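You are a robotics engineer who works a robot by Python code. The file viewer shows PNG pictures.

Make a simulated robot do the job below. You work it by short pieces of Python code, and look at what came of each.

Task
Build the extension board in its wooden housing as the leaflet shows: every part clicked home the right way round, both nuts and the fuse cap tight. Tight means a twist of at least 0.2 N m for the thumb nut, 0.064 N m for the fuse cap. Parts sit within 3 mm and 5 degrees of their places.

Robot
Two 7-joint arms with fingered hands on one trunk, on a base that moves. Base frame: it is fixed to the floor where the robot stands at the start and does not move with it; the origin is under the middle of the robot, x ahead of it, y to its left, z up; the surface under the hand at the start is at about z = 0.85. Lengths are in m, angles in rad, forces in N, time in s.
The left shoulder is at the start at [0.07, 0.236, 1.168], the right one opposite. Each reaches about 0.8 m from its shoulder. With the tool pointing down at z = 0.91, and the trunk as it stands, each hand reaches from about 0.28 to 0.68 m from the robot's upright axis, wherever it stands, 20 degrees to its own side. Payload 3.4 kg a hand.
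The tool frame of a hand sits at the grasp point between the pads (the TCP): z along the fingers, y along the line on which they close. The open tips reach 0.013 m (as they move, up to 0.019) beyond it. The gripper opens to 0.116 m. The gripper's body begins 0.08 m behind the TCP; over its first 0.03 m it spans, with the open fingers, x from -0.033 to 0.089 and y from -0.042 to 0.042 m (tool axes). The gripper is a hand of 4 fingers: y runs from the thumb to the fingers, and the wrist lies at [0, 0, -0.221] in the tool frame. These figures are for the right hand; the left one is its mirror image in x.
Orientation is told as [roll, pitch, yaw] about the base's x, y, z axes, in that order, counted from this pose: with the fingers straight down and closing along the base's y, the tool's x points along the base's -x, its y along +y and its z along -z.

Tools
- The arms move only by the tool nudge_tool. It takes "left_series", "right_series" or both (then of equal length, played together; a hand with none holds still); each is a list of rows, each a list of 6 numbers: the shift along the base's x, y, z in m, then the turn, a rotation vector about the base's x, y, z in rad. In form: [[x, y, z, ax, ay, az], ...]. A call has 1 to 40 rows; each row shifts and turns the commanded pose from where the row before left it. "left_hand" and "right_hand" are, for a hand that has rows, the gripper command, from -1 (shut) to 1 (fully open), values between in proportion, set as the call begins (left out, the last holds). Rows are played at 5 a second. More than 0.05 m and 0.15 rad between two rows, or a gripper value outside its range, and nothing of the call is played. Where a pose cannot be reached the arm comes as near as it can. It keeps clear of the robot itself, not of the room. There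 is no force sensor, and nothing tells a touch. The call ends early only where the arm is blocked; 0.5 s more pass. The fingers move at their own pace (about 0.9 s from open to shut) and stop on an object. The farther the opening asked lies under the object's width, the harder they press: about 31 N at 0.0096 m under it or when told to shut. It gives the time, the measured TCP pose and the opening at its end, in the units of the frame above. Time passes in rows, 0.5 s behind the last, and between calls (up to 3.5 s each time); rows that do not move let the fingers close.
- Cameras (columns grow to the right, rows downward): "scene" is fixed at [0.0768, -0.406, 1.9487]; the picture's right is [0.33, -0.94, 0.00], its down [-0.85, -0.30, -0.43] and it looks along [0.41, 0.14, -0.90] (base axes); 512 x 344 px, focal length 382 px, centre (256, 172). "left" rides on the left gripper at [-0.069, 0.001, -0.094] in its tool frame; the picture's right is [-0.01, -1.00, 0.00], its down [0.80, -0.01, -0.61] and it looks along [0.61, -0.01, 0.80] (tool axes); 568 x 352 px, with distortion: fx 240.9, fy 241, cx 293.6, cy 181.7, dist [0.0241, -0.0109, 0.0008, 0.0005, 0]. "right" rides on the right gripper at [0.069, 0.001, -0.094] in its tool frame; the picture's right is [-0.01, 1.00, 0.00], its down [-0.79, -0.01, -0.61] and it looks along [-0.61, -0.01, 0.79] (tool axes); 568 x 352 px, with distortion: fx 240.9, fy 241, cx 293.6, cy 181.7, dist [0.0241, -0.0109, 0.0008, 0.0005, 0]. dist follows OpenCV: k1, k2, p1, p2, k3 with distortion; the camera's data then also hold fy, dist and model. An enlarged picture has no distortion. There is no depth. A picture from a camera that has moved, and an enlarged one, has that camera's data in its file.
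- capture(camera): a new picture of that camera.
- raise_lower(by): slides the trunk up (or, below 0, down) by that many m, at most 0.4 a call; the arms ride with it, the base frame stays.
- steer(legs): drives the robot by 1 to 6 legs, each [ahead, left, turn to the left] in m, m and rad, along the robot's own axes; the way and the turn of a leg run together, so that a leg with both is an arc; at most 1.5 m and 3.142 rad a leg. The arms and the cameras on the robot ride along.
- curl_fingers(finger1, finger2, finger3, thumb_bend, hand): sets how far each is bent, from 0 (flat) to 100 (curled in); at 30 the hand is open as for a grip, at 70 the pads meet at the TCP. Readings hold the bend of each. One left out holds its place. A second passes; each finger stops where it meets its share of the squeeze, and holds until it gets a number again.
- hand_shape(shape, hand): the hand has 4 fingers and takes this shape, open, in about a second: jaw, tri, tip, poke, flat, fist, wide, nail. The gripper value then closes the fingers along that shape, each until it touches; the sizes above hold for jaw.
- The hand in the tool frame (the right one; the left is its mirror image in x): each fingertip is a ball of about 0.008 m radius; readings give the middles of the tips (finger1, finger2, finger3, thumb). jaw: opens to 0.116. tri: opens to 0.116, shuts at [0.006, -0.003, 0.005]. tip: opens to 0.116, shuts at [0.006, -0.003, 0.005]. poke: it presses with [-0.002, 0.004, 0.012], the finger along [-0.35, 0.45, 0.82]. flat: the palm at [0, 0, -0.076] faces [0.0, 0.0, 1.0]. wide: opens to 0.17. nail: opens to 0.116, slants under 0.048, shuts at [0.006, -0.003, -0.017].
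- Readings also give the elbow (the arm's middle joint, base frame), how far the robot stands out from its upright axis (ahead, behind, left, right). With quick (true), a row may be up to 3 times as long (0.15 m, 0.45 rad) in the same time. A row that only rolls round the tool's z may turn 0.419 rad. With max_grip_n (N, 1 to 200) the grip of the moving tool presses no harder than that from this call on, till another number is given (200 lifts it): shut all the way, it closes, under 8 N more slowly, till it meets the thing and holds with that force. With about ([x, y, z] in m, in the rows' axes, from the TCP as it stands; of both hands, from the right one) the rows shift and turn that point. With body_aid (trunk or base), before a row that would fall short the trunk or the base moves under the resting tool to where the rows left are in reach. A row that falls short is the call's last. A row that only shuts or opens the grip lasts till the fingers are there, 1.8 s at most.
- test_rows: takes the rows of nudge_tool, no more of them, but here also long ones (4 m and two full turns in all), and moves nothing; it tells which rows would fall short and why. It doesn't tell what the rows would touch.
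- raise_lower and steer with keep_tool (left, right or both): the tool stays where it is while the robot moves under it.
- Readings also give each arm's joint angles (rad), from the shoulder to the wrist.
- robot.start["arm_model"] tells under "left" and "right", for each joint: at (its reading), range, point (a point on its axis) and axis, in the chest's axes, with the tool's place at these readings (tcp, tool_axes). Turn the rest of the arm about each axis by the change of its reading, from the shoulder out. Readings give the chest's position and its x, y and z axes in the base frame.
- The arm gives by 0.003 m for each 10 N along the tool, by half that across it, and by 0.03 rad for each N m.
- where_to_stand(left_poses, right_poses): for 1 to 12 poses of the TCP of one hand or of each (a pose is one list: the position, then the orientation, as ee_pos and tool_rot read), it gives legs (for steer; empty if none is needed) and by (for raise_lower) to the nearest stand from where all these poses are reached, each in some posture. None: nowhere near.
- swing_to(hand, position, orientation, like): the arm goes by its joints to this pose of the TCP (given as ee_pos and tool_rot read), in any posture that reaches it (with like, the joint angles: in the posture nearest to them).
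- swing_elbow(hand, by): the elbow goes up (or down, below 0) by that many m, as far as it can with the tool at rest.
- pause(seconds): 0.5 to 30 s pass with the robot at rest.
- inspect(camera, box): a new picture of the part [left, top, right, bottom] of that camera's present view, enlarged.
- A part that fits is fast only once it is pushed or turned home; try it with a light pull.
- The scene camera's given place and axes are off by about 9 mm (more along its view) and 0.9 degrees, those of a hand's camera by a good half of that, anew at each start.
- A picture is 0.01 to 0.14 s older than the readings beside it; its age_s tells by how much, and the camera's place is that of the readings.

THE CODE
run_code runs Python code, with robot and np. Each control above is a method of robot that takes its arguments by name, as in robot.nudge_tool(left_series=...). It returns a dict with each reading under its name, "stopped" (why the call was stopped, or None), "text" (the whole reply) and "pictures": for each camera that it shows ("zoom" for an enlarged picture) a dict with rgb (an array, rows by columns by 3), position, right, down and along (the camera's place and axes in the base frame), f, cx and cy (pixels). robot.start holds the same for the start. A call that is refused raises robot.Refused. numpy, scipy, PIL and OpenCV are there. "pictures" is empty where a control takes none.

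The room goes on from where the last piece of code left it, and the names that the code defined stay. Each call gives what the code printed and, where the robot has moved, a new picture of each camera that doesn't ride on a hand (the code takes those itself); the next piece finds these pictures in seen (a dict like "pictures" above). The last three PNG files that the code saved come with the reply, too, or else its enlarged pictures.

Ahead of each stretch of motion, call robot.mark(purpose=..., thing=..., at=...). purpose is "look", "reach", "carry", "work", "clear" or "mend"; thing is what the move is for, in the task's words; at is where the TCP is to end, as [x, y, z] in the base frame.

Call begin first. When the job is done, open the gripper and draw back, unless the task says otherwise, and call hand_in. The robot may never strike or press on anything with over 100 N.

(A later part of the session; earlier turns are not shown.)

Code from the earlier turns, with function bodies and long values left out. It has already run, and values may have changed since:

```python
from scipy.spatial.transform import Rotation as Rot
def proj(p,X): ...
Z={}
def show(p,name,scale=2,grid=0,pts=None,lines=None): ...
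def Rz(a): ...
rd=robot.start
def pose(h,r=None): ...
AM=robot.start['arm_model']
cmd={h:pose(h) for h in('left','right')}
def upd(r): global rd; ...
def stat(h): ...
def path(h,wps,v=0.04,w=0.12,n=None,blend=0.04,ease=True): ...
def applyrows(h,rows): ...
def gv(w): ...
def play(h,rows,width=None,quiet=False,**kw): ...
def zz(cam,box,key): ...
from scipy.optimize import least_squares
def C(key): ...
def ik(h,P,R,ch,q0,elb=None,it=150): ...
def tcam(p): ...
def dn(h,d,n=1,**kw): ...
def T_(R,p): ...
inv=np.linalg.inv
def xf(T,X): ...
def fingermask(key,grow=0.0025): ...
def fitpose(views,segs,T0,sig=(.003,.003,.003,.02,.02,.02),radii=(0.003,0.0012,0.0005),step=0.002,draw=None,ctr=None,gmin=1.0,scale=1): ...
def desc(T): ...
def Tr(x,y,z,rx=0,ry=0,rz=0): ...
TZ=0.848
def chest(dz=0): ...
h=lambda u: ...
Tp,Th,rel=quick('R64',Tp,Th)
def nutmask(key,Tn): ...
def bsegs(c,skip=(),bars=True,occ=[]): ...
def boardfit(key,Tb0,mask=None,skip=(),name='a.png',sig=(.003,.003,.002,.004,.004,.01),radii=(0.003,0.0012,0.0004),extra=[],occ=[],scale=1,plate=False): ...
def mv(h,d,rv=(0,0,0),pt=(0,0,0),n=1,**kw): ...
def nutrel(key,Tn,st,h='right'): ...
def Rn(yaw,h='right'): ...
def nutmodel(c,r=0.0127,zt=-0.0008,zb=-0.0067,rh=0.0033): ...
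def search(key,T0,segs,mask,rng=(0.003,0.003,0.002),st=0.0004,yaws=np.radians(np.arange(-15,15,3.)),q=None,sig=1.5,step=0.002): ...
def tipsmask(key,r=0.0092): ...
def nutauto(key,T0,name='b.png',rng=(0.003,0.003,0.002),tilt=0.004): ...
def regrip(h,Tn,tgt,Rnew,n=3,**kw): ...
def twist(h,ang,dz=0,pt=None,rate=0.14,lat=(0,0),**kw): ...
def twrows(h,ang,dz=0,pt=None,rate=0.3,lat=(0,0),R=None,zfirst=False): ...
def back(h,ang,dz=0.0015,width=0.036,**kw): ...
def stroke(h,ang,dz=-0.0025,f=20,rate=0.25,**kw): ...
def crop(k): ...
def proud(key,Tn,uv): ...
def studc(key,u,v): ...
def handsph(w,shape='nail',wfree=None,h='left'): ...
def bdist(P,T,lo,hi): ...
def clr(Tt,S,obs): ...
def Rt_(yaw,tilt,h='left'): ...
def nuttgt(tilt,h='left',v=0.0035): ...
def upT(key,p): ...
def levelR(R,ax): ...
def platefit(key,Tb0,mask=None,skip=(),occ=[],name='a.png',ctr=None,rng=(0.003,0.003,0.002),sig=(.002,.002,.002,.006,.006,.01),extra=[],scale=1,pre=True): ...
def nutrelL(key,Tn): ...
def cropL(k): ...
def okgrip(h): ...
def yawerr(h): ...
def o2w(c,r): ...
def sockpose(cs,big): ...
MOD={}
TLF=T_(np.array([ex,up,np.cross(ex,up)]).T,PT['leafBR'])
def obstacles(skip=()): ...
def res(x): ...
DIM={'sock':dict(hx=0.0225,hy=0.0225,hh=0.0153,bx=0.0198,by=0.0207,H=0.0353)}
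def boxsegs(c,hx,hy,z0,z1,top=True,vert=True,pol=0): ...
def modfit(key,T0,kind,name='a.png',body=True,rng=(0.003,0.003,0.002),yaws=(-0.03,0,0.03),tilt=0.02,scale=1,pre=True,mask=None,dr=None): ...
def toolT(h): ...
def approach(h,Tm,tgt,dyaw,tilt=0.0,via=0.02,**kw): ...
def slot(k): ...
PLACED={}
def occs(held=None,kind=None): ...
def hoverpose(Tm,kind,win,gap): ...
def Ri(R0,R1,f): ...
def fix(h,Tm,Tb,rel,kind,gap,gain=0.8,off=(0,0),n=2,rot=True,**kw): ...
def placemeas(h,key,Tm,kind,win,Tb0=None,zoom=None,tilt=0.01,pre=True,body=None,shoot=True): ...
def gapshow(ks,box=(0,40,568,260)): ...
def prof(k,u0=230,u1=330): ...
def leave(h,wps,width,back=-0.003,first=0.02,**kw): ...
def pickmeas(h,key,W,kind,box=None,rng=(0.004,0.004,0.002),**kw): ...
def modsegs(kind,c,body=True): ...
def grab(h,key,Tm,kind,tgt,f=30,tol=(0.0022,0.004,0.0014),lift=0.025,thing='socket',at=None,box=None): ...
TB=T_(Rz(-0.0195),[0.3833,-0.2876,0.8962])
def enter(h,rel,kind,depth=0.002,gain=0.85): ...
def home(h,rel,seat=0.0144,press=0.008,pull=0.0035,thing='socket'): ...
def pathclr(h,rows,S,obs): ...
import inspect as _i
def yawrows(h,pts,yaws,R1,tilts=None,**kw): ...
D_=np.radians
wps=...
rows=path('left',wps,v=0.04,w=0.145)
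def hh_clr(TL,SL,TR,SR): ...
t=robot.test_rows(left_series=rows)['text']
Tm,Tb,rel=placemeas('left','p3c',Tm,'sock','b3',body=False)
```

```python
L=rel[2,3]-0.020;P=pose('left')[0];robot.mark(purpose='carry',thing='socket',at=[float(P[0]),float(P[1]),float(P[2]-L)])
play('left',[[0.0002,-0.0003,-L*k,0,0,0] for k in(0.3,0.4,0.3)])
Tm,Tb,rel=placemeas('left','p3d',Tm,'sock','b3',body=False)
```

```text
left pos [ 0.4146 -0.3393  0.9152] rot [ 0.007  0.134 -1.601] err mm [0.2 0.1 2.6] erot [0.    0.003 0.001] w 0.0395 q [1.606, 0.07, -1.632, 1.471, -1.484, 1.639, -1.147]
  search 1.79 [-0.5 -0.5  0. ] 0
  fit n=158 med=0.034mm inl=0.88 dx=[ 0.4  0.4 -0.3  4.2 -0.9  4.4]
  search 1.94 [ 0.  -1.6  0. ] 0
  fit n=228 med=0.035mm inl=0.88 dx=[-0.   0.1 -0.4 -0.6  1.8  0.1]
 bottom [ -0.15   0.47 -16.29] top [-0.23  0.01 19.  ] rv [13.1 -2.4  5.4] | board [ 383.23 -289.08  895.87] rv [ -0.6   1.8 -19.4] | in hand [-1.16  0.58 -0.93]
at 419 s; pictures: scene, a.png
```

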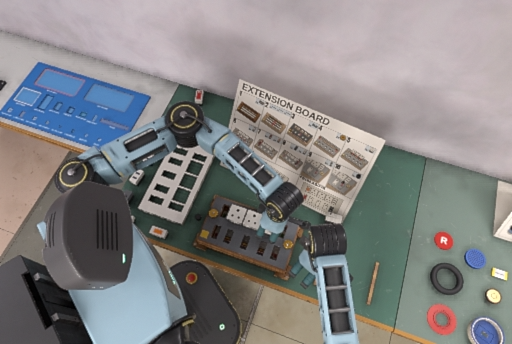

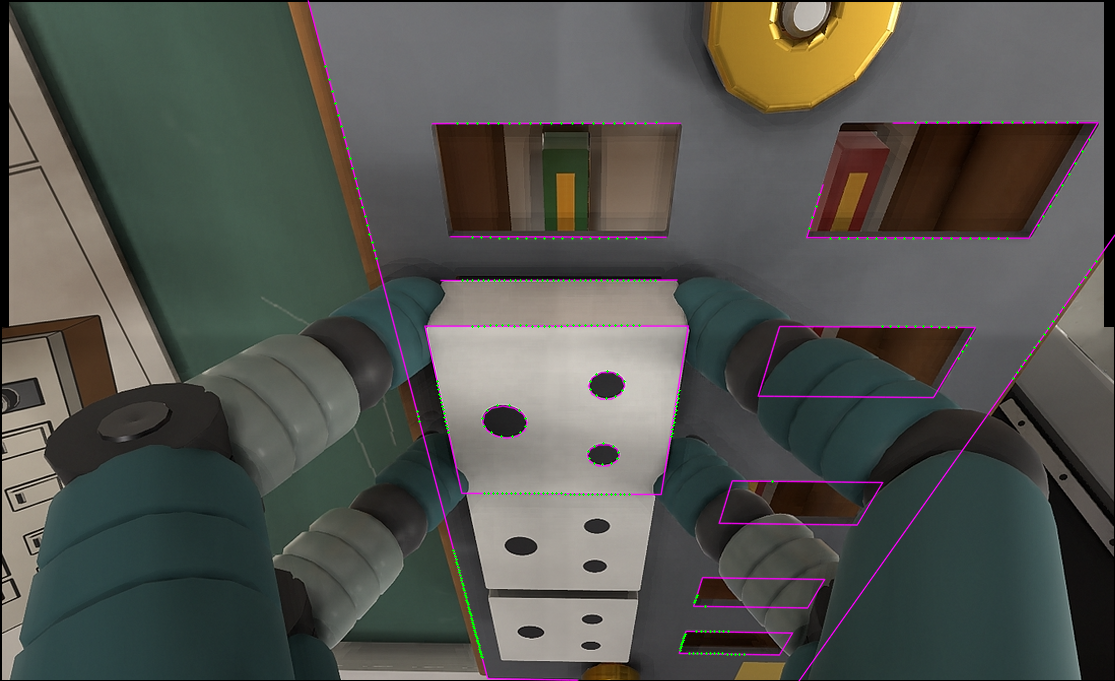

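```python
robot.mark(purpose='work',thing='socket',at=[0.4146,-0.339,0.912])
R=Rt_(-np.pi/2-0.0195,0,'left');rv=Rot.from_matrix(R@cmd['left'][1].T).as_rotvec();print(rv)
rows=[[0,0,0.0003,0,0,0],[0,0,0.0002,0,0,0]]+[[0,0,-0.0005]+list(rv/3)]*3
play('left',[[float(x) for x in r] for r in rows],width=0.051)
Tt=toolT('left');T0=inv(Tt)@TB@slot('b3')@Tr(0,0,0.016)
Tm,Tb,rel=placemeas('left','p3e',T0,'sock','b3',body=False);print(rd['left_fingertips'])
```

```text
[-0.1338  0.0139  0.012 ]
left pos [ 0.4127 -0.3388  0.9147] rot [-0.001  0.004 -1.591] err mm [-1.7  0.6  3.1] erot [ 0.004  0.001 -0.001] w 0.0505 q [1.599, 0.173, -1.616, 1.627, -1.548, 1.531, -1.087]
  search 1.95 [ 1. -1.  0.] 0
  fit n=196 med=0.041mm inl=0.93 dx=[-0.1 -0.3  0.7  0.9  0.1  2.9]
  search 1.91 [ 1.2 -1.6  0.8] 0
  fit n=214 med=0.029mm inl=0.81 dx=[ 0.  -0.2 -0.2 -2.4  2.7  0.2]
 bottom [ -0.24   0.51 -19.2 ] top [-0.33  0.4  16.1 ] rv [ 3.2 -2.7  2.7] | board [ 384.48 -289.41  896.8 ] rv [ -2.3   2.8 -19.3] | in hand [-1.33  1.52  1.66]
[[-0.0191, 0.0327, 0.0037], [0.019, 0.0338, 0.005], [0.0193, -0.0329, 0.0054], [-0.0188, -0.0333, 0.0038]]
at 421 s; pictures: scene, a.png
```

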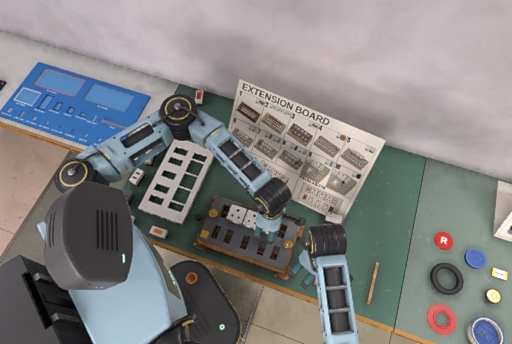

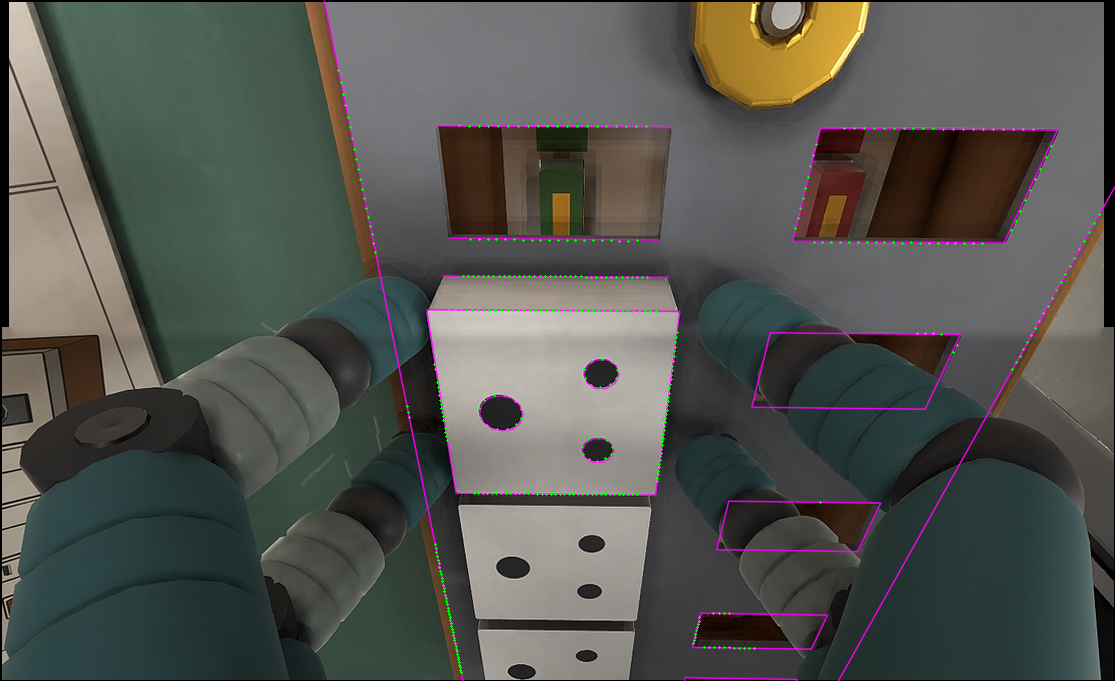

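```python
play('left',[[0.0013,0,-0.0005,0,0,0],[0,0,0,0,0,0],[0,0,0,0,0,0]],width=0.0,max_grip_n=30)
e0=(pose('left')[0]-cmd['left'][0])[2]
play('left',[[0,0,-0.0095/4,0,0,0]]*4);e1=(pose('left')[0]-cmd['left'][0])[2];z1=pose('left')[0][2]
dn('left',[0,0,0.008+0.0035],n=3);e2=(pose('left')[0]-cmd['left'][0])[2];print(np.round(np.array([e0,e1,e2])*1000,1),'rose',(pose('left')[0][2]-z1)*1000)
Tt=toolT('left');T0=inv(Tt)@TB@slot('b3')@Tr(0,0,0.0144)
Tm,Tb,rel=placemeas('left','p3f',T0,'sock','b3',body=False)
```

```text
left pos [ 0.4153 -0.339   0.9122] rot [-0.001  0.004 -1.591] err mm [-0.4  0.4  1.1] erot [ 0.004  0.001 -0.001] w 0.0399 q [1.595, 0.175, -1.618, 1.62, -1.548, 1.529, -1.093]
left pos [ 0.413  -0.3392  0.9105] rot [ 0.004  0.004 -1.592] err mm [-2.7  0.2  8.9] erot [ 0.004 -0.004 -0.002] w 0.0401 q [1.592, 0.171, -1.621, 1.613, -1.555, 1.525, -1.096]
left pos [ 0.413  -0.3392  0.911 ] rot [ 0.002  0.006 -1.592] err mm [-2.7  0.2 -2.1] erot [ 0.006 -0.002 -0.002] w 0.0399 q [1.595, 0.173, -1.62, 1.623, -1.552, 1.529, -1.091]
[ 1.1  8.9 -2.1] rose 0.500000000000056
  search 1.93 [ 0. -1.  0.] 0
  fit n=151 med=0.027mm inl=0.90 dx=[ 0.2 -0.4  0.6  3.6  0.3  2.5]
  search 1.93 [ 0.  -1.6  0.4] 0
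  fit n=200 med=0.037mm inl=0.85 dx=[ 0.1 -0.1 -0.2 -0.2  2.3  0.5]
 bottom [  0.13   0.51 -20.52] top [ 0.06  0.37 14.78] rv [ 3.8 -1.9  2. ] | board [ 383.32 -289.35  896.45] rv [ -0.2   2.3 -19. ] | in hand [-0.68  0.48  0.58]
at 424 s; pictures: scene, a.png
```

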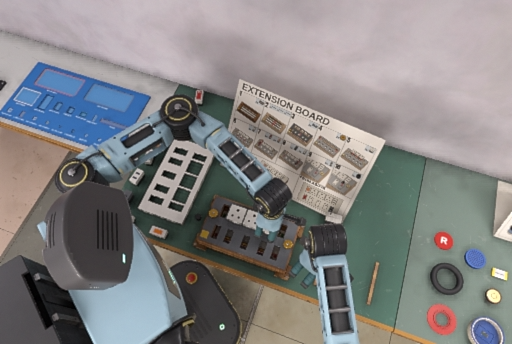

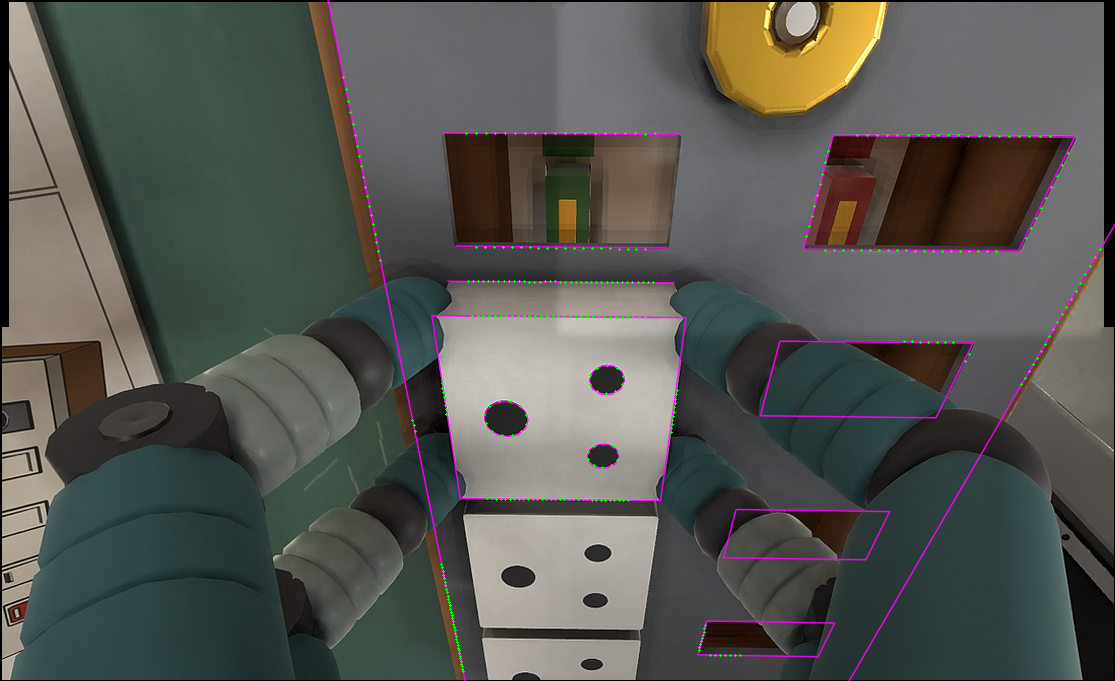

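```python
Tn=modfit('p3f',Tb@slot('b2')@Tr(0,0,0.0144),'sock',name=None,body=False,tilt=0.003,rng=(0.001,0.001,0.001),yaws=(0,));print('b2',desc(inv(Tb@slot('b2'))@Tn))
PLACED['b3']=('sock',slot('b3')@Tr(0,0,0.0144))
print(rd['robot x, y, heading'],rd['chest position'],rd['chest axes'],rd['stands out'],rd['trunk travel left (down, up)'])
print(AM['left']['range'])
def chest_at(x,y,hd,z=None):
    cp,cR=chest();bx,by,bh=rd['robot x, y, heading'];d=Rz(hd-bh);p=d@(cp-[bx,by,0])+[x,y,0]
    if z: p[2]=z
    return p,d@cR
def brd(k,z=0.016): return xf(TB@slot(k),np.array([0,0,z]))
jobs=[('right','swA',(0.52,0.093,0.884),180,0),('right','swA0',(0.52,0.093,0.884),0,0),('right','swB',(0.303,0.07,0.884),90,0),('right','s1',brd('s1'),0,0),('right','s1r',brd('s1'),180,0),('right','s2',brd('s2'),0,0),
('right','or',(0.321,-0.04,0.887),0,15),('right','b0',brd('b0')+[0,0.019,0.004],90,15),('left','s0',brd('s0'),180,9),('left','usb',(0.44,0.084,0.887),90,15),('left','b4',brd('b4')+[0,-0.019,0.004],90,15),('left','s4',brd('s4')+[0,-0.019,0.004],90,15),
('right','usb',(0.44,0.084,0.887),-90,15),('right','b4',brd('b4')+[0,-0.019,0.004],-90,15),('right','s4',brd('s4')+[0,-0.019,0.004],-90,15),('left','fuse',(0.575,0.082,0.87),90,0),('right','fuse',(0.575,0.082,0.87),0,0),('right','cap',(0.387,-0.1235,0.86),0,0)]
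np.set_printoptions(linewidth=200,suppress=True,precision=4)
for st in[(-0.03,-0.05,0),(-0.03,-0.12,0)]:
    print(st);ch=chest_at(*st)
    for hh,n,P,yw,tl in jobs:
        best=None
        for j7 in(-2,0,2):
            q0=np.array([1.2,0.5,-1.3,1.5,-1.4,1.5,j7]);q,e,pts=ik(hh,P,Rt_(D_(yw),D_(tl),hh),ch,q0)
            if best is None or e<best[1]-1e-4: best=(q,e,pts)
        print(' ',hh,n,np.round(best[0],2),round(best[1]*1000,1),np.round(best[2][3],2))
```

```text
search 1.77 [ 0.5 -1.   1. ] 0
  fit n=179 med=0.011mm inl=0.92 dx=[-0.6  0.9 -0.1 -0.1 -1.   0.8]
b2 [-0.07 -0.09 15.27] rv [-0.1 -1.   0.8]
[0.1052, -0.065, -0.626] [0.1064, -0.0655, 1.1415] [[0.811, -0.5851, -0.0032], [0.5851, 0.811, 0.0014], [0.0018, -0.003, 1.0]] [0.508, 0.263, 0.307, 0.514] [-0.65, 0.29]
[[-1.15192, 2.96706], [-0.40143, 2.56563], [-2.56563, 2.56563], [0.03491, 2.51327], [-2.86234, 2.86234], [-2.00713, 2.00713], [-3.00197, 3.00197]]
(-0.03, -0.05, 0)
  right swA [ 1.5  -0.34 -1.59  0.45 -1.61  1.5  -0.68] 127.4 [ 0.29 -0.17  1.12]
  right swA0 [ 1.5  -0.4  -1.58  0.18 -1.61  1.49  2.33] 34.9 [ 0.28 -0.15  1.12]
  right swB [ 1.59 -0.08 -1.7   1.6  -1.55  1.44  1.68] 0.0 [ 0.31 -0.23  1.14]
  right s1 [ 1.31  1.01 -1.32  2.19 -1.67  1.68  2.72] 0.1 [ 0.2 -0.5  1.1]
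  right s1r [ 1.33  1.02 -1.34  2.19 -1.66  1.66 -0.42] 0.0 [ 0.2  -0.5   1.11]
  right s2 [ 1.15  1.17 -1.15  2.21 -1.68  1.69  2.57] 0.0 [ 0.16 -0.53  1.1 ]
  right or [ 1.67  0.29 -1.78  2.11 -1.84  1.44 -2.85] 0.0 [ 0.31 -0.34  1.16]
  right b0 [ 1.35  0.88 -1.34  1.9  -1.55  1.45  1.  ] 0.0 [ 0.23 -0.48  1.1 ]
  left s0 [ 1.72 -0.21 -1.73  1.41 -1.55  1.41 -3.  ] 26.2 [0.3  0.1  1.18]
  left usb [ 1.31  0.82 -1.37  1.79 -1.59  1.4   0.93] 0.0 [0.24 0.37 1.09]
  left b4 [ 1.64 -0.4  -1.39  0.03 -1.52  1.36  0.66] 353.7 [0.28 0.06 1.16]
  left s4 [ 1.54 -0.4  -1.59  0.49 -1.51  1.3   1.27] 186.7 [0.28 0.05 1.13]
  right usb [ 1.51 -0.4  -1.66  0.57 -1.68  1.73 -2.06] 145.1 [ 0.28 -0.15  1.12]
  right b4 [ 1.3   1.15 -1.29  1.91 -1.86  1.81 -2.43] 0.0 [ 0.17 -0.52  1.11]
  right s4 [ 1.05  1.32 -1.05  2.2  -1.85  1.84 -2.34] 0.0 [ 0.12 -0.54  1.11]
  left fuse [ 1.45  0.25 -1.52  0.85 -1.67  1.52  0.6 ] 0.0 [0.31 0.23 1.11]
  right fuse [ 1.46 -0.27 -1.52  0.37 -1.71  1.48  2.36] 134.5 [ 0.29 -0.18  1.11]
  right cap [ 1.31  0.57 -1.47  1.88 -1.79  1.59  2.86] 0.0 [ 0.28 -0.41  1.08]
(-0.03, -0.12, 0)
  right swA [ 1.49 -0.4  -1.57  0.12 -1.63  1.49 -0.74] 182.0 [ 0.28 -0.22  1.12]
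  right swA0 [ 1.49 -0.4  -1.5   0.03 -1.72  1.49  2.37] 196.1 [ 0.28 -0.22  1.12]
  right swB [ 1.6  -0.36 -1.71  1.25 -1.5   1.43  1.61] 0.0 [ 0.28 -0.23  1.14]
  right s1 [ 1.35  0.76 -1.37  2.12 -1.68  1.69  2.9 ] 0.0 [ 0.25 -0.52  1.1 ]
  right s1r [ 1.39  0.77 -1.41  2.12 -1.67  1.67 -0.24] 0.0 [ 0.25 -0.52  1.11]
  right s2 [ 1.36  0.95 -1.37  2.18 -1.66  1.66  2.78] 0.1 [ 0.22 -0.56  1.11]
  right or [ 1.69  0.03 -1.78  1.87 -1.77  1.41 -2.83] 0.0 [ 0.31 -0.33  1.17]
  right b0 [ 1.38  0.67 -1.39  1.83 -1.59  1.43  1.14] 0.0 [ 0.27 -0.5   1.1 ]
  left s0 [ 1.74  0.05 -1.74  1.71 -1.58  1.4  -3.  ] 13.1 [0.31 0.1  1.18]
  left usb [ 1.26  1.   -1.31  1.8  -1.55  1.42  0.76] 0.0 [0.2  0.33 1.1 ]
  left b4 [ 1.54 -0.4  -1.58  0.38 -1.46  1.32  1.05] 88.5 [ 0.28 -0.02  1.13]
  left s4 [ 1.59 -0.4  -1.64  0.87 -1.47  1.27  1.37] 76.4 [ 0.28 -0.02  1.14]
  right usb [ 1.49 -0.4  -1.61  0.47 -1.73  1.74 -2.  ] 270.6 [ 0.28 -0.22  1.12]
  right b4 [ 1.43  0.99 -1.44  1.93 -1.8   1.82 -2.23] 0.0 [ 0.21 -0.57  1.12]
  right s4 [ 1.31  1.13 -1.33  2.21 -1.79  1.87 -2.1 ] 0.0 [ 0.18 -0.59  1.11]
  left fuse [ 1.43  0.43 -1.47  0.94 -1.7   1.53  0.51] 0.0 [0.3  0.21 1.11]
  right fuse [ 1.46 -0.4  -1.58  0.17 -1.65  1.42  2.36] 156.7 [ 0.28 -0.22  1.12]
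  right cap [ 1.41  0.33 -1.58  1.71 -1.73  1.53  2.95] 0.0 [ 0.3  -0.42  1.1 ]
at 424 s; pictures: none, as the robot has not moved
```

```python
def evalst(st,jobs,z=None):
    print(st);ch=chest_at(*st,z=z)
    for hh,n,P,yw,tl in jobs:
        best=None
        for j7 in(-2,0,2):
            q0=np.array([1.4,0.5,-1.4,1.5,-1.5,1.5,j7]);q,e,pts=ik(hh,P,Rt_(D_(yw),D_(tl),hh),ch,q0)
            if best is None or e<best[1]-1e-4: best=(q,e,pts)
        print(' ',hh,n,np.round(best[0],2),round(best[1]*1000,1),np.round(best[2][3],2))
J1=[('right','swA180',(0.52,0.093,0.884),180,0),('right','swA0',(0.52,0.093,0.884),0,0),('right','swB',(0.303,0.07,0.884),90,0),('right','s1',brd('s1'),0,0),('right','s1r',brd('s1'),180,0),('right','s2',brd('s2'),0,0),('right','s2r',brd('s2'),180,0)]
for st in[(0.0,0.03,0.0),(0.0,-0.065,0.25),(0.02,0.0,0.15)]: evalst(st,J1)
J2=[('left','s0',brd('s0'),180,9),('left','or',(0.321,-0.04,0.887),180,15),('left','or2',(0.283,-0.04,0.887),0,15),('left','b0',brd('b0')+[0,0.019,0.004],-90,15),('left','usb',(0.44,0.084,0.887),90,15),('left','hold',(0.369,0.081,0.887),90,15),('left','b4',brd('b4')+[0,-0.019,0.004],90,15),('left','s4',brd('s4')+[0,-0.019,0.004],90,15),('left','fuse',(0.575,0.082,0.87),90,0),('right','cap',(0.387,-0.1235,0.86),180,0),('right','s4',brd('s4'),180,0)]
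for st in[(-0.03,-0.29,0),(0.0,-0.2,-0.2)]: evalst(st,J2)
evalst(rd['robot x, y, heading'],[('left','swA',(0.52,0.093,0.884),0,0),('left','red',(0.7867,0.0335,0.884),195,9),('right','swC',(0.485,-0.507,0.885),0,0),('right','s3',brd('s3'),0,0),('right','s3',brd('s3'),180,0)])
```

```text
(0.0, 0.03, 0.0)
  right swA180 [ 1.52 -0.09 -1.62  0.93 -1.59  1.51 -0.55] 0.0 [ 0.34 -0.15  1.13]
  right swA0 [ 1.51 -0.09 -1.61  0.93 -1.59  1.51  2.59] 0.0 [ 0.34 -0.15  1.13]
  right swB [ 1.56  0.2  -1.68  1.99 -1.62  1.47  1.79] 0.0 [ 0.34 -0.23  1.14]
  right s1 [ 0.95  1.33 -0.95  2.32 -1.66  1.68  2.51] 0.0 [ 0.15 -0.46  1.1 ]
  right s1r [ 0.97  1.33 -0.97  2.32 -1.66  1.67 -0.63] 0.0 [ 0.15 -0.46  1.11]
  right s2 [ 0.74  1.5  -0.75  2.28 -1.62  1.6   2.33] 0.0 [ 0.11 -0.48  1.13]
  right s2r [ 0.75  1.5  -0.76  2.28 -1.62  1.6  -0.81] 0.0 [ 0.11 -0.48  1.13]
(0.0, -0.065, 0.25)
  right swA180 [ 1.51 -0.01 -1.6   0.93 -1.6   1.51 -0.38] 0.0 [ 0.38 -0.18  1.12]
  right swA0 [ 1.5  -0.01 -1.59  0.93 -1.62  1.52  2.76] 0.0 [ 0.38 -0.18  1.12]
  right swB [ 1.57  0.15 -1.68  1.87 -1.61  1.47  1.97] 0.0 [ 0.39 -0.22  1.14]
  right s1 [ 0.72  1.43 -0.74  2.51 -1.64  1.65  2.87] 6.7 [ 0.24 -0.52  1.11]
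  right s1r [ 0.73  1.43 -0.75  2.51 -1.64  1.65 -0.27] 6.7 [ 0.24 -0.52  1.11]
  right s2 [ 0.43  1.85 -0.53  2.51 -1.49  1.32  2.66] 14.4 [ 0.19 -0.53  1.21]
  right s2r [ 0.45  1.84 -0.54  2.51 -1.5   1.33 -0.48] 14.3 [ 0.19 -0.54  1.2 ]
(0.02, 0.0, 0.15)
  right swA180 [ 1.52  0.12 -1.61  1.21 -1.6   1.51 -0.33] 0.0 [ 0.39 -0.18  1.13]
  right swA0 [ 1.51  0.12 -1.6   1.21 -1.62  1.52  2.81] 0.0 [ 0.39 -0.18  1.12]
  right swB [ 1.55  0.24 -1.67  2.07 -1.64  1.48  1.98] 0.0 [ 0.4  -0.22  1.13]
  right s1 [ 0.5   1.65 -0.54  2.51 -1.57  1.49  2.65] 8.9 [ 0.18 -0.49  1.16]
  right s1r [ 0.49  1.65 -0.54  2.51 -1.57  1.49 -0.5 ] 8.8 [ 0.18 -0.49  1.16]
  right s2 [ 0.55  1.96 -0.69  2.5  -1.45  1.25  2.41] 0.0 [ 0.14 -0.48  1.23]
  right s2r [ 0.58  1.94 -0.72  2.5  -1.46  1.26 -0.73] 0.0 [ 0.14 -0.48  1.22]
(-0.03, -0.29, 0)
  left s0 [ 1.34  0.69 -1.39  2.19 -1.85  1.69  3.  ] 9.5 [0.26 0.1  1.09]
  left or [ 0.62  1.39 -0.78  2.51 -2.01  1.48  2.65] 8.6 [0.09 0.21 1.1 ]
  left or2 [ 1.06  1.22 -1.17  2.24 -1.53  1.76 -0.57] 0.0 [0.15 0.2  1.09]
  left b0 [ 1.6   0.45 -1.63  1.71 -1.64  1.77 -1.89] 0.0 [0.3  0.04 1.15]
  left usb [ 1.04  1.25 -1.04  1.58 -1.48  1.52  0.28] 0.0 [0.14 0.2  1.1 ]
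  left hold [ 0.69  1.51 -0.78  1.9  -1.4   1.4   0.34] 0.0 [0.08 0.22 1.13]
  left b4 [ 1.54  0.11 -1.57  1.43 -1.54  1.31  1.32] 0.0 [ 0.31 -0.05  1.13]
  left s4 [ 1.54  0.17 -1.58  1.71 -1.6   1.3   1.54] 0.0 [ 0.31 -0.03  1.13]
  left fuse [ 1.43  0.65 -1.46  0.78 -1.66  1.51  0.12] 0.1 [0.27 0.09 1.11]
  right cap [ 1.49 -0.33 -1.69  1.   -1.58  1.45 -0.24] 0.0 [ 0.29 -0.41  1.12]
  right s4 [ 1.47  0.67 -1.49  2.07 -1.64  1.62 -0.17] 0.1 [ 0.27 -0.67  1.12]
(0.0, -0.2, -0.2)
  left s0 [ 1.57  0.6  -1.61  2.26 -1.75  1.59 -2.85] 0.0 [0.38 0.1  1.14]
  left or [ 0.39  1.41 -0.66  2.51 -2.12  1.61  3.  ] 120.7 [0.21 0.27 1.09]
  left or2 [ 0.95  1.28 -1.11  2.5  -1.53  1.67 -0.18] 0.0 [0.25 0.25 1.09]
  left b0 [ 1.58  0.47 -1.62  1.83 -1.58  1.79 -1.59] 0.0 [0.39 0.07 1.14]
  left usb [ 0.53  1.69 -0.72  2.05 -1.33  1.22  0.54] 0.0 [0.18 0.29 1.16]
  left hold [ 0.54  2.   -0.87  2.32 -1.22  0.97  0.51] 0.0 [0.13 0.28 1.23]
  left b4 [ 1.54  0.1  -1.57  1.46 -1.6   1.3   1.56] 0.0 [ 0.38 -0.04  1.13]
  left s4 [ 1.55  0.1  -1.59  1.68 -1.65  1.3   1.79] 0.0 [ 0.38 -0.03  1.14]
  left fuse [ 1.22  1.09 -1.25  1.46 -1.73  1.56  0.55] 0.0 [0.3  0.22 1.1 ]
  right cap [ 1.52 -0.21 -1.72  1.33 -1.58  1.43 -0.22] 0.0 [ 0.29 -0.41  1.13]
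  right s4 [ 1.46  0.73 -1.49  2.11 -1.63  1.62 -0.39] 0.0 [ 0.21 -0.65  1.12]
[0.1052, -0.065, -0.626]
  left swA [ 0.53  2.21 -0.92  2.51 -1.48  0.97 -0.43] 22.7 [0.39 0.31 1.27]
  left red [ 1.02  1.24 -0.99  1.51 -1.88  1.54  2.67] 0.0 [0.53 0.23 1.1 ]
  right swC [ 1.46  0.44 -1.51  1.2  -1.67  1.55  1.7 ] 0.0 [ 0.18 -0.52  1.12]
  right s3 [ 1.45  0.65 -1.48  2.14 -1.64  1.64  2.43] 0.0 [ 0.13 -0.55  1.12]
  right s3 [ 1.47  0.65 -1.5   2.14 -1.63  1.62 -0.71] 0.0 [ 0.13 -0.55  1.12]
at 424 s; pictures: none, as the robot has not moved
```

```python
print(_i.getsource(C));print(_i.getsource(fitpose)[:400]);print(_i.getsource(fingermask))
DIM['sm']={'hx':0.0225,'hy':0.01085,'hh':0.015,'bx':0.0198,'by':0.0093,'H':0.035}
q=C('swc')
def wire(kind):
    D=DIM[kind];L=[]
    for hx,hy,z0,z1 in((D['hx'],D['hy'],-D['hh'],0),(D['bx'],D['by'],-D['H'],-D['hh'])):
        c=[(-hx,-hy),(hx,-hy),(hx,hy),(-hx,hy),(-hx,-hy)]
        L+=[[(x,y,z) for x,y in c] for z in(z0,z1)]+[[(x,y,z0),(x,y,z1)] for x,y in c[:4]]
    return L
# module frame: x toward the mark (+y world); -y module = +x world (the leaflet side)
def tipped(p):
    x,y,yaw,t=p;R=Rz(np.pi/2+yaw)@Rot.from_rotvec([t,0,0]).as_matrix();return T_(R,np.array([x,y,TZ])-R@np.array([0,-0.0093,-0.035]))
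obs=[((0.0225,0.01085,-0.015),(331,430)),((-0.0225,0.01085,-0.015),(596,494)),((-0.0225,-0.01085,0),(618,356)),((0.0225,-0.01085,0),(364,290)),((0.0225,0.01085,0),(343,362)),((-0.0225,0.01085,0),(612,428))]
r=least_squares(lambda p:np.concatenate([proj(q,xf(tipped(p),np.array(a)))[0]-b for a,b in obs]),[0.5,-0.507,0,0.6],x_scale=[.001,.001,.01,.01]);print(r.x,np.round(r.fun))
Wc=tipped(r.x);print(desc(Wc),bdist(xf(Wc,np.array([[0.0225,-0.01085,0],[-0.0225,-0.01085,0]])),*obstacles()['leaf']))
qq=dict(q);qq['rgb']=Z['swc']['rgb'];show(qq,'a.png',1,lines=[xf(Wc,np.array(l)) for l in wire('sm')])
```

```text
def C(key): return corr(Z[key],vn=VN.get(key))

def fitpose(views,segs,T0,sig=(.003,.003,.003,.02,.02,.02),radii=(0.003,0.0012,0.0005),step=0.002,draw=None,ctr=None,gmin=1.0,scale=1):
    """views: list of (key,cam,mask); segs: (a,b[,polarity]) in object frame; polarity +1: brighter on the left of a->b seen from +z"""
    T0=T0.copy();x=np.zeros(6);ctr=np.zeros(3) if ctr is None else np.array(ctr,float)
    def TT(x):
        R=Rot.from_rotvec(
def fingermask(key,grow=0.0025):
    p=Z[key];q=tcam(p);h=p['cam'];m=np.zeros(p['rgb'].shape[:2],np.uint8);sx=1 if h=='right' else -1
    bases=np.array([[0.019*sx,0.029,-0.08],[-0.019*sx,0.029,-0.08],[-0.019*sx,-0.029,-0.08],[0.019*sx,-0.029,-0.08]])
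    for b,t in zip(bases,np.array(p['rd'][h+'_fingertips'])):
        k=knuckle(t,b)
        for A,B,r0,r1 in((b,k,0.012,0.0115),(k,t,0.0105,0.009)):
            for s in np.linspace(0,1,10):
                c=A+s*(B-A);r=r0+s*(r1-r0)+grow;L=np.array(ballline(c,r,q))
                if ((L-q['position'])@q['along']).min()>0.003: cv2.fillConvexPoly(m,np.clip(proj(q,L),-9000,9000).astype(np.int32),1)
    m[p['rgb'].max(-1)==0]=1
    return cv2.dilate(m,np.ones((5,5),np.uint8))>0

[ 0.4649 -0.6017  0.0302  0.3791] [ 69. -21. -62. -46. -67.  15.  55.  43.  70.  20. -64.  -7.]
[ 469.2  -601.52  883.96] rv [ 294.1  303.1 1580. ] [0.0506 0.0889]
at 424 s; pictures: a.png
```

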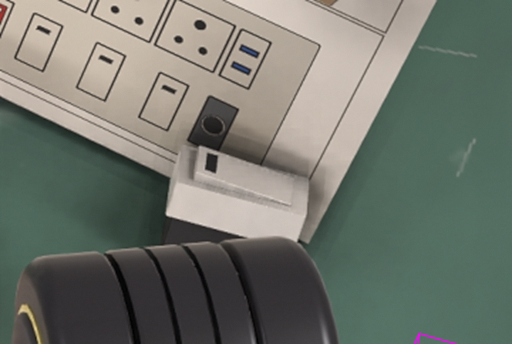

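```python
r=least_squares(lambda p:np.concatenate([proj(q,xf(tipped(p),np.array(a)))[0]-np.array(b)/2 for a,b in obs]),[0.5,-0.507,0,0.6],x_scale=[.001,.001,.01,.01]);print(r.x,np.round(r.fun))
Wc=tipped(r.x);print(desc(Wc),bdist(xf(Wc,np.array([[0.0225,-0.01085,0],[-0.0225,-0.01085,0]])),*obstacles()['leaf']))
show(qq,'a.png',2,lines=[xf(Wc,np.array(l)) for l in wire('sm')])
print(TLF)
```

```text
[ 0.5005 -0.51    0.0609  0.5817] [ 0.  0. -3.  1. -1. -1. -2. -0.  5.  0.  1.  0.]
[ 511.9  -509.31  882.35] rv [ 445.3  473.2 1581. ] [ 0.0037 -0.0032]
[[ 0.1583  0.495   0.8543  0.5073]
 [ 0.9874 -0.0794 -0.137  -0.5385]
 [ 0.      0.8652 -0.5014  0.8544]
 [ 0.      0.      0.      1.    ]]
at 424 s; pictures: a.png
```

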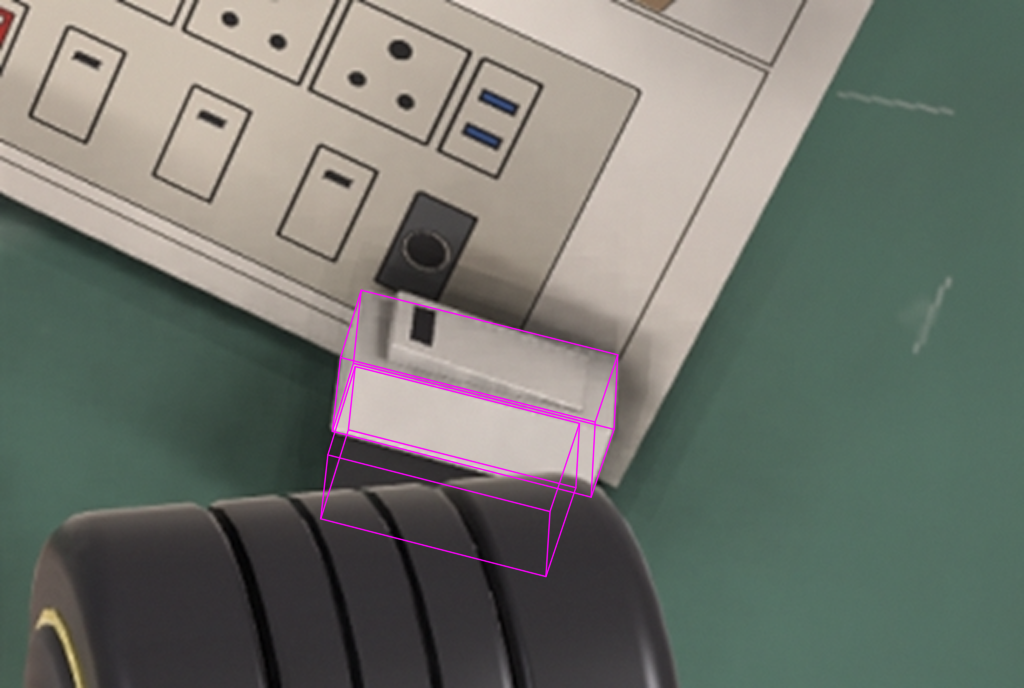

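```python
MOD['swC']=Wc
def pinchpose(W,hand,yaw,lean,px,pt=(0,0.002,-0.006)):
    R=Rt_(yaw,lean,hand);return T_(R,xf(W,np.array(pt))-R@np.array([px,0,0.0045]))
for ln in(0,-8,-12,-16):
    T=pinchpose(Wc,'right',0.0609,D_(ln),-0.019);print(ln,T[:3,3],clr(T,handsph(0.06,'jaw',h='right'),obstacles(('swC',))))
Wr=MOD['red']
for ln in(7,9,11):
    R=Rt_(np.pi+0.2628,D_(ln),'left');T=T_(R,Wr[:3,3]+[0,0,-0.001]);print(ln,clr(T,handsph(0.036,'jaw'),obstacles(('red',))))
```

```text
0 [ 0.488  -0.5108  0.8829] {'leaf': -1.7, 'wall': 275.4, 'cover': 363.9, 'block': 518.6, 'red': 534.2}
-8 [ 0.4888 -0.5107  0.8855] {'leaf': -1.3, 'wall': 243.9, 'cover': 363.5, 'block': 517.7, 'red': 531.2}
-12 [ 0.4893 -0.5107  0.8868] {'leaf': -1.1, 'wall': 228.3, 'cover': 363.3, 'block': 517.3, 'red': 529.8}
-16 [ 0.49   -0.5106  0.888 ] {'leaf': -0.9, 'wall': 212.7, 'cover': 363.0, 'block': 516.9, 'red': 528.3}
7 {'leaf': 116.4, 'wall': 6.6, 'cover': 121.3, 'block': 140.0, 'swC': 518.9}
9 {'leaf': 113.0, 'wall': 7.8, 'cover': 117.0, 'block': 136.2, 'swC': 516.6}
11 {'leaf': 109.8, 'wall': 9.0, 'cover': 112.6, 'block': 132.4, 'swC': 514.3}
at 424 s; pictures: none, as the robot has not moved
```

```python
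def both(L,Rr,lw=None,rw=None,**kw):
    n=max(len(L),len(Rr));L=L+[[0.]*6]*(n-len(L));Rr=Rr+[[0.]*6]*(n-len(Rr));a={'left_series':L,'right_series':Rr}
    if lw is not None: a['left_hand']=gv(lw)
    if rw is not None: a['right_hand']=gv(rw)
    r=upd(robot.nudge_tool(**a,**kw));applyrows('left',L);applyrows('right',Rr);stat('left');stat('right')
    if 'short' in r['text'] or 'block' in r['text']: print([l for l in r['text'].split('\n') if 'short' in l or 'block' in l])
    return r
P=pose('left')[0];robot.mark(purpose='clear',thing='socket',at=[float(P[0]),float(P[1]),float(P[2]+0.027)])
play('left',[[0,0,-.003,0,0,0],[0,0,.001,0,0,0],[0,0,.008,0,0,0],[0,0,.018,0,0,0]],width=0.056)
Rr_=Rt_(np.pi+0.2628,D_(9),'left');Ph=Wr[:3,3]-Rr_[:,2]*0.040+[-0.003,0,0]
wps=yawrows('left',[(0.42,-0.28,0.965),(0.44,-0.16,0.97),(0.53,-0.02,0.97),(0.63,0.02,0.965),(0.73,0.03,0.945),Ph],D_([-75,-20,55,120,180,195]),Rr_,tilts=D_([0,0,3,6,9,9]))
Lr=path('left',wps,v=0.04,w=0.145);print(len(Lr),pathclr('left',Lr,handsph(0.04,'jaw'),obstacles()))
Tp=pinchpose(Wc,'right',0.0609,D_(-12),-0.019,pt=(0,0.004,-0.006));Phr=Tp[:3,3]-Tp[:3,2]*0.035+[-0.008,0,0]
Rrw=path('right',[((0.42,-0.51,0.955),Rt_(0.55,D_(-5),'right')),(Phr,Tp[:3,:3])],v=0.03,w=0.1);print(len(Rrw),pathclr('right',Rrw,handsph(0.07,'jaw',h='right'),obstacles()))
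Rrw=[[0.]*6]*8+Rrw
n=max(len(Lr),len(Rrw));print(robot.test_rows(left_series=Lr+[[0.]*6]*(n-len(Lr)),right_series=Rrw+[[0.]*6]*(n-len(Rrw)))['text'][:400])
```

```text
left pos [ 0.4137 -0.339   0.9382] rot [ 0.     0.003 -1.592] err mm [-2.   0.4  1.1] erot [ 0.003 -0.    -0.002] w 0.0557 q [1.634, 0.176, -1.578, 1.623, -1.51, 1.571, -1.091]
Traceback (most recent call last):
  File "code233", line 11, in <module>
    wps=yawrows('left',[(0.42,-0.28,0.965),(0.44,-0.16,0.97),(0.53,-0.02,0.97),(0.63,0.02,0.965),(0.73,0.03,0.945),Ph],D_([-75,-20,55,120,180,195]),Rr_,tilts=D_([0,0,3,6,9,9]))
  File "code221", line 8, in yawrows
    wps.append((p,Rt_(y,tilts[i] if tilts else 0,h) if i<len(pts)-1 or R1 is None else R1))
                                    ^^^^^
ValueError: The truth value of an array with more than one element is ambiguous. Use a.any() or a.all()
at 425 s; pictures: scene
```

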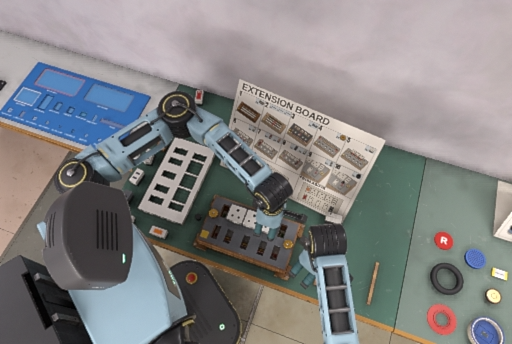

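```python
wps=yawrows('left',[(0.42,-0.28,0.965),(0.44,-0.16,0.97),(0.53,-0.02,0.97),(0.63,0.02,0.965),(0.73,0.03,0.945),Ph],D_([-75,-20,55,120,180,195]),Rr_,tilts=list(D_([0,0,3,6,9,9])))
Lr=path('left',wps,v=0.04,w=0.145);print(len(Lr),np.linalg.norm(np.array(Lr)[:,3:],axis=1).max(),pathclr('left',Lr,handsph(0.04,'jaw'),obstacles()))
Tp=pinchpose(Wc,'right',0.0609,D_(-12),-0.019,pt=(0,0.004,-0.006));Phr=Tp[:3,3]-Tp[:3,2]*0.035+[-0.008,0,0]
Rrw=path('right',[((0.42,-0.51,0.955),Rt_(0.55,D_(-5),'right')),(Phr,Tp[:3,:3])],v=0.03,w=0.1);print(len(Rrw),pathclr('right',Rrw,handsph(0.07,'jaw',h='right'),obstacles()))
Rrw=[[0.]*6]*8+Rrw
n=max(len(Lr),len(Rrw));print(robot.test_rows(left_series=Lr+[[0.]*6]*(n-len(Lr)),right_series=Rrw+[[0.]*6]*(n-len(Rrw)))['text'][:400])
print(hh_clr(toolT('left'),handsph(0.056,'jaw'),toolT('right'),handsph(0.116,'jaw',h='right')))
```

```text
37 0.14158197360435223 {'wall': 16.6, 'red': 19.2}
14 {'leaf': 16.9, 'swC': 17.4}
every row is in reach
left fingertips at the last pose, as now bent (base frame): [[0.767, -0.007, 0.916], [0.804, 0.003, 0.921], [0.785, 0.072, 0.921], [0.749, 0.062, 0.915]]
right fingertips at the last pose, as now bent (base frame): [[0.47, -0.485, 0.942], [0.507, -0.483, 0.934], [0.51, -0.535, 0.934], [0.473, -0.537, 0.942]]
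(np.float64(43.5), array([-0.075,  0.   , -0.103,  0.018]), array([-0.019 , -0.0427, -0.0599,  0.0118]))
at 425 s; pictures: scene
```

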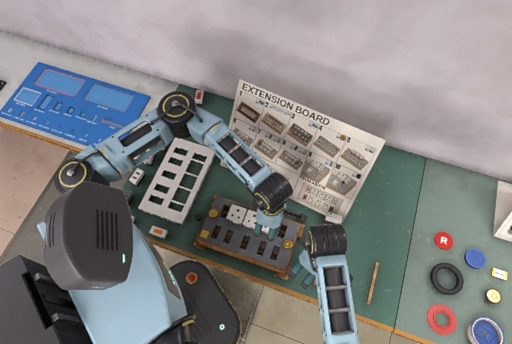

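```python
robot.mark(purpose='reach',thing='white switch (right hand) and red switch (left hand)',at=[float(x) for x in Phr])
upd(robot.hand_shape(shape='jaw',hand='right'))
both(Lr,Rrw,lw=0.038,rw=0.064)
for hh,W,k in(('left',Wr,'r0'),('right',Wc,'c0')):
    Tt=toolT(hh);T0=inv(Tt)@W;qq=tcam(Z['_']);uv=proj(qq,xf(T0,np.array([[0,0,-0.012]])))[0];w=75
    zz(hh,[uv[0]-w,uv[1]-w*.62,uv[0]+w,uv[1]+w*.62],k);qq=tcam(Z[k]);show(qq,k+'.png',2,lines=[xf(T0,np.array(l)) for l in wire('sm')])
```

```text
left pos [0.7772 0.0323 0.9215] rot [-0.001  0.153 -2.882] err mm [-0.5  0.4 -0. ] erot [-0.     0.004 -0.003] w 0.0376 q [1.693, 1.321, -1.716, 1.59, -1.686, 1.482, 2.73]
right pos [ 0.4881 -0.5087  0.9233] rot [-0.003  0.21   0.056] err mm [1.2 1.6 1.2] erot [-0.003  0.    -0.004] w 0.0638 q [1.531, 0.216, -1.487, 0.857, -1.665, 1.808, 1.522]
at 435 s; pictures: scene, r0.png, c0.png
```

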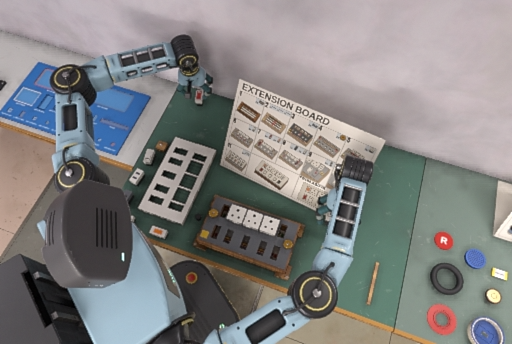

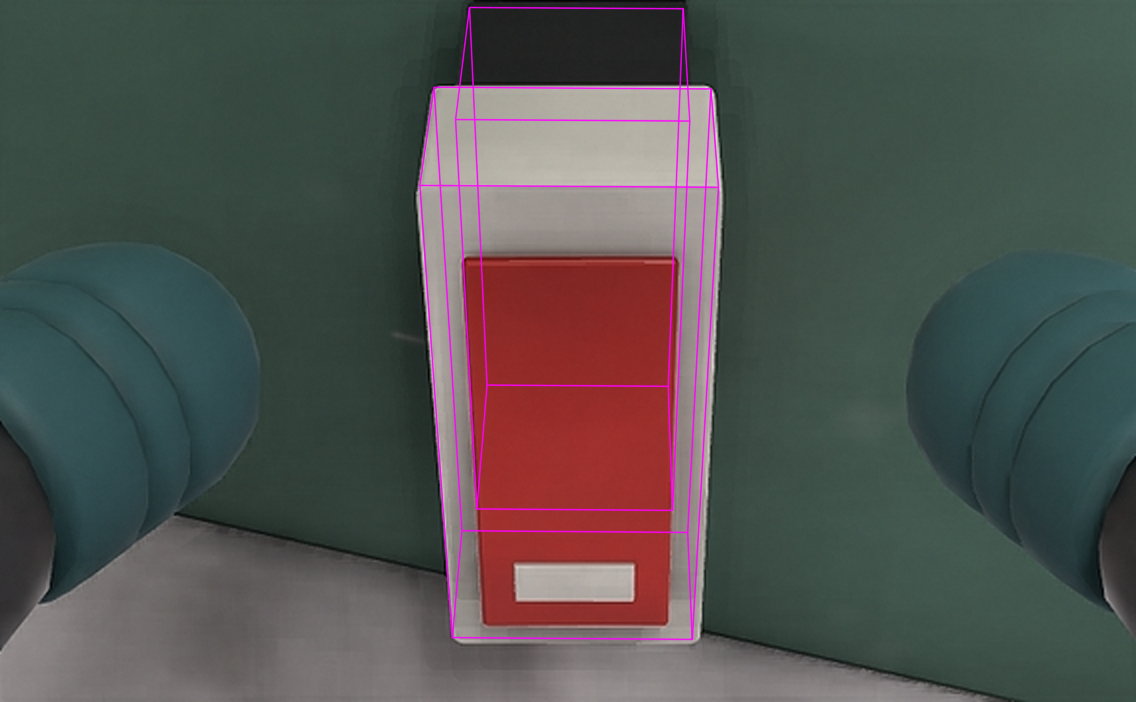

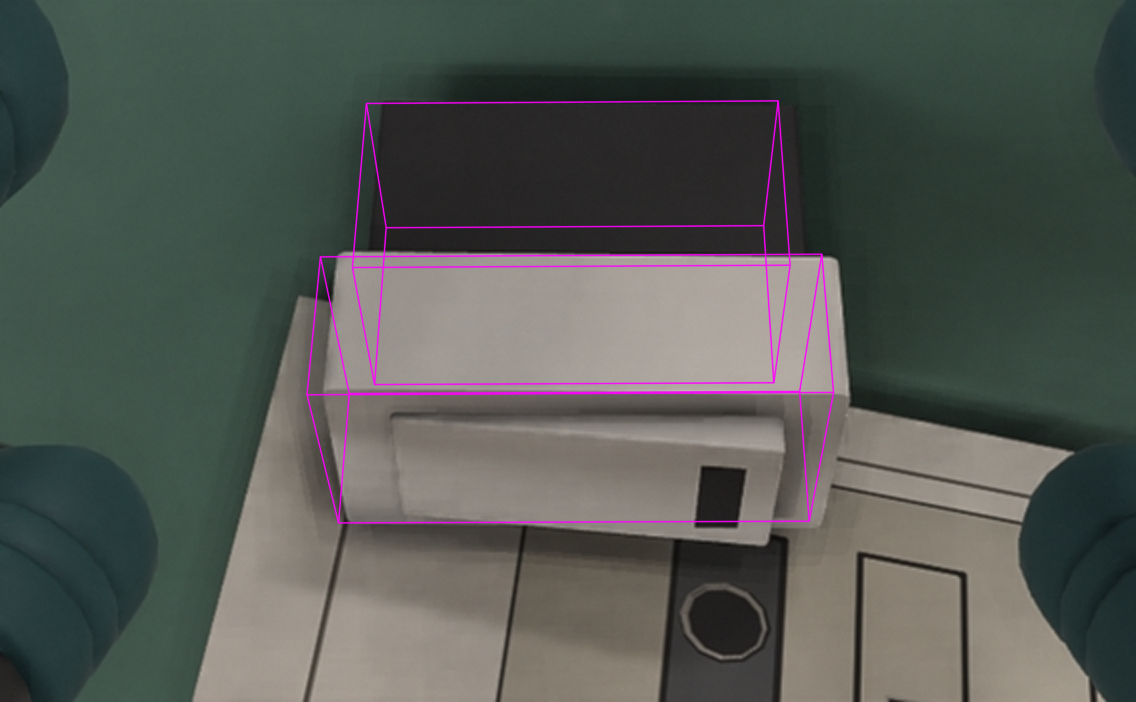

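```python
qR=tcam(Z['c0']);qL=tcam(Z['r0']);TR0=inv(toolT('right'))@Wc;TL0=inv(toolT('left'))@Wr
def ptsm(p):
    hy,hh,rx,ry,z0,z1,m0,m1,my,bx,by,H=p;hx=0.0225;zr=lambda x:z0+(z1-z0)*(x+rx)/(2*rx)
    A=[((-hx,hy,-hh),(337,253)),((hx,hy,-hh),(838,258)),((-hx,hy,0),(324,393)),((hx,hy,0),(850,395)),((-hx,-hy,0),(345,521)),((hx,-hy,0),(823,527)),((-bx,by,-H),(381,102)),((bx,by,-H),(794,104)),
       ((-rx,ry,z0),(392,419)),((rx,ry,z1),(784,455)),((rx,-ry,z1),(769,545)),((-rx,-ry,z0),(402,513)),((m0,my,zr(m0)),(701,466)),((m1,my,zr(m1)),(746,468)),((m1,-my,zr(m1)),(737,529)),((m0,-my,zr(m0)),(696,528))]
    B=[((-hx,-hy,-hh),(431,86)),((-hx,hy,-hh),(715,87)),((-hx,-hy,0),(416,192)),((-hx,hy,0),(722,193)),((hx,-hy,0),(452,643)),((hx,hy,0),(701,644)),((-rx,-ry,z0),(463,263)),((-rx,ry,z0),(678,264)),((rx,-ry,z1),(483,624)),((rx,ry,z1),(668,625)),
       ((m0,-my,zr(m0)),(514,563)),((m0,my,zr(m0)),(635,564)),((m1,my,zr(m1)),(634,601)),((m1,-my,zr(m1)),(516,600))]
    return A,B
def res_(x):
    A,B=ptsm(x[12:]);o=[]
    for S,T,q,d in((A,TR0,qR,x[:6]),(B,TL0,qL,x[6:12])):
        o.append((proj(q,xf(T@Tr(*d),np.array([a for a,b in S])))-((np.array([b for a,b in S])+.5)/2-.5)).ravel())
    return np.r_[np.concatenate(o),(x[-1]-0.035)*2e3,(x[-3]-0.0197)*2e3,x[9:11]*100]
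x0=np.r_[np.zeros(12),0.011,0.015,0.016,0.0075,0.001,0.004,0.01,0.014,0.005,0.0198,0.0093,0.035]
r=least_squares(res_,x0,x_scale=1e-3);print(np.round(r.x*1000,2),np.round(r.fun,1))
print(desc(toolT('right')@TR0@Tr(*r.x[:6])),desc(toolT('left')@TL0@Tr(*r.x[6:12])))
SWP=r.x[12:].copy();TmR=TR0@Tr(*r.x[:6]);TmL=TL0@Tr(*r.x[6:12])
```

```text
[  1.29   0.35   0.54  -3.73  -3.01 -18.76  -0.68   0.27   1.6    2.57  12.9    8.43  10.99  15.18  16.89   7.91   0.63   3.89  10.15  13.97   5.07  19.79   9.44  34.99] [-0.7 -0.3  0.4 -0.5 -0.9 -0.3  0.6  1.   1.6  1.4 -1.4  0.3  0.1 -0.5  0.1  0.5 -0.7  0.1 -0.  -0.3 -1.3  0.7  1.2  0.1  0.8 -0.5  0.4  0.5  0.2 -0.4 -0.3 -1.8  0.1  0.8  0.1  0.2  0.1 -0.6  0.4
 -1.1  1.1 -0.5 -0.9 -0.5 -0.   0.4 -0.2 -0.   0.1  1.4 -0.4  1.2 -0.2 -0.   0.  -0.4  0.3 -0.5 -0.5 -0.2 -0.   0.2  0.3  1.3]
[ 511.83 -508.02  883.  ] rv [ 439.1  470.8 1562.7] [785.97  33.57 883.6 ] rv [  0.9  13.2 271.3]
at 435 s; pictures: none, as the robot has not moved
```

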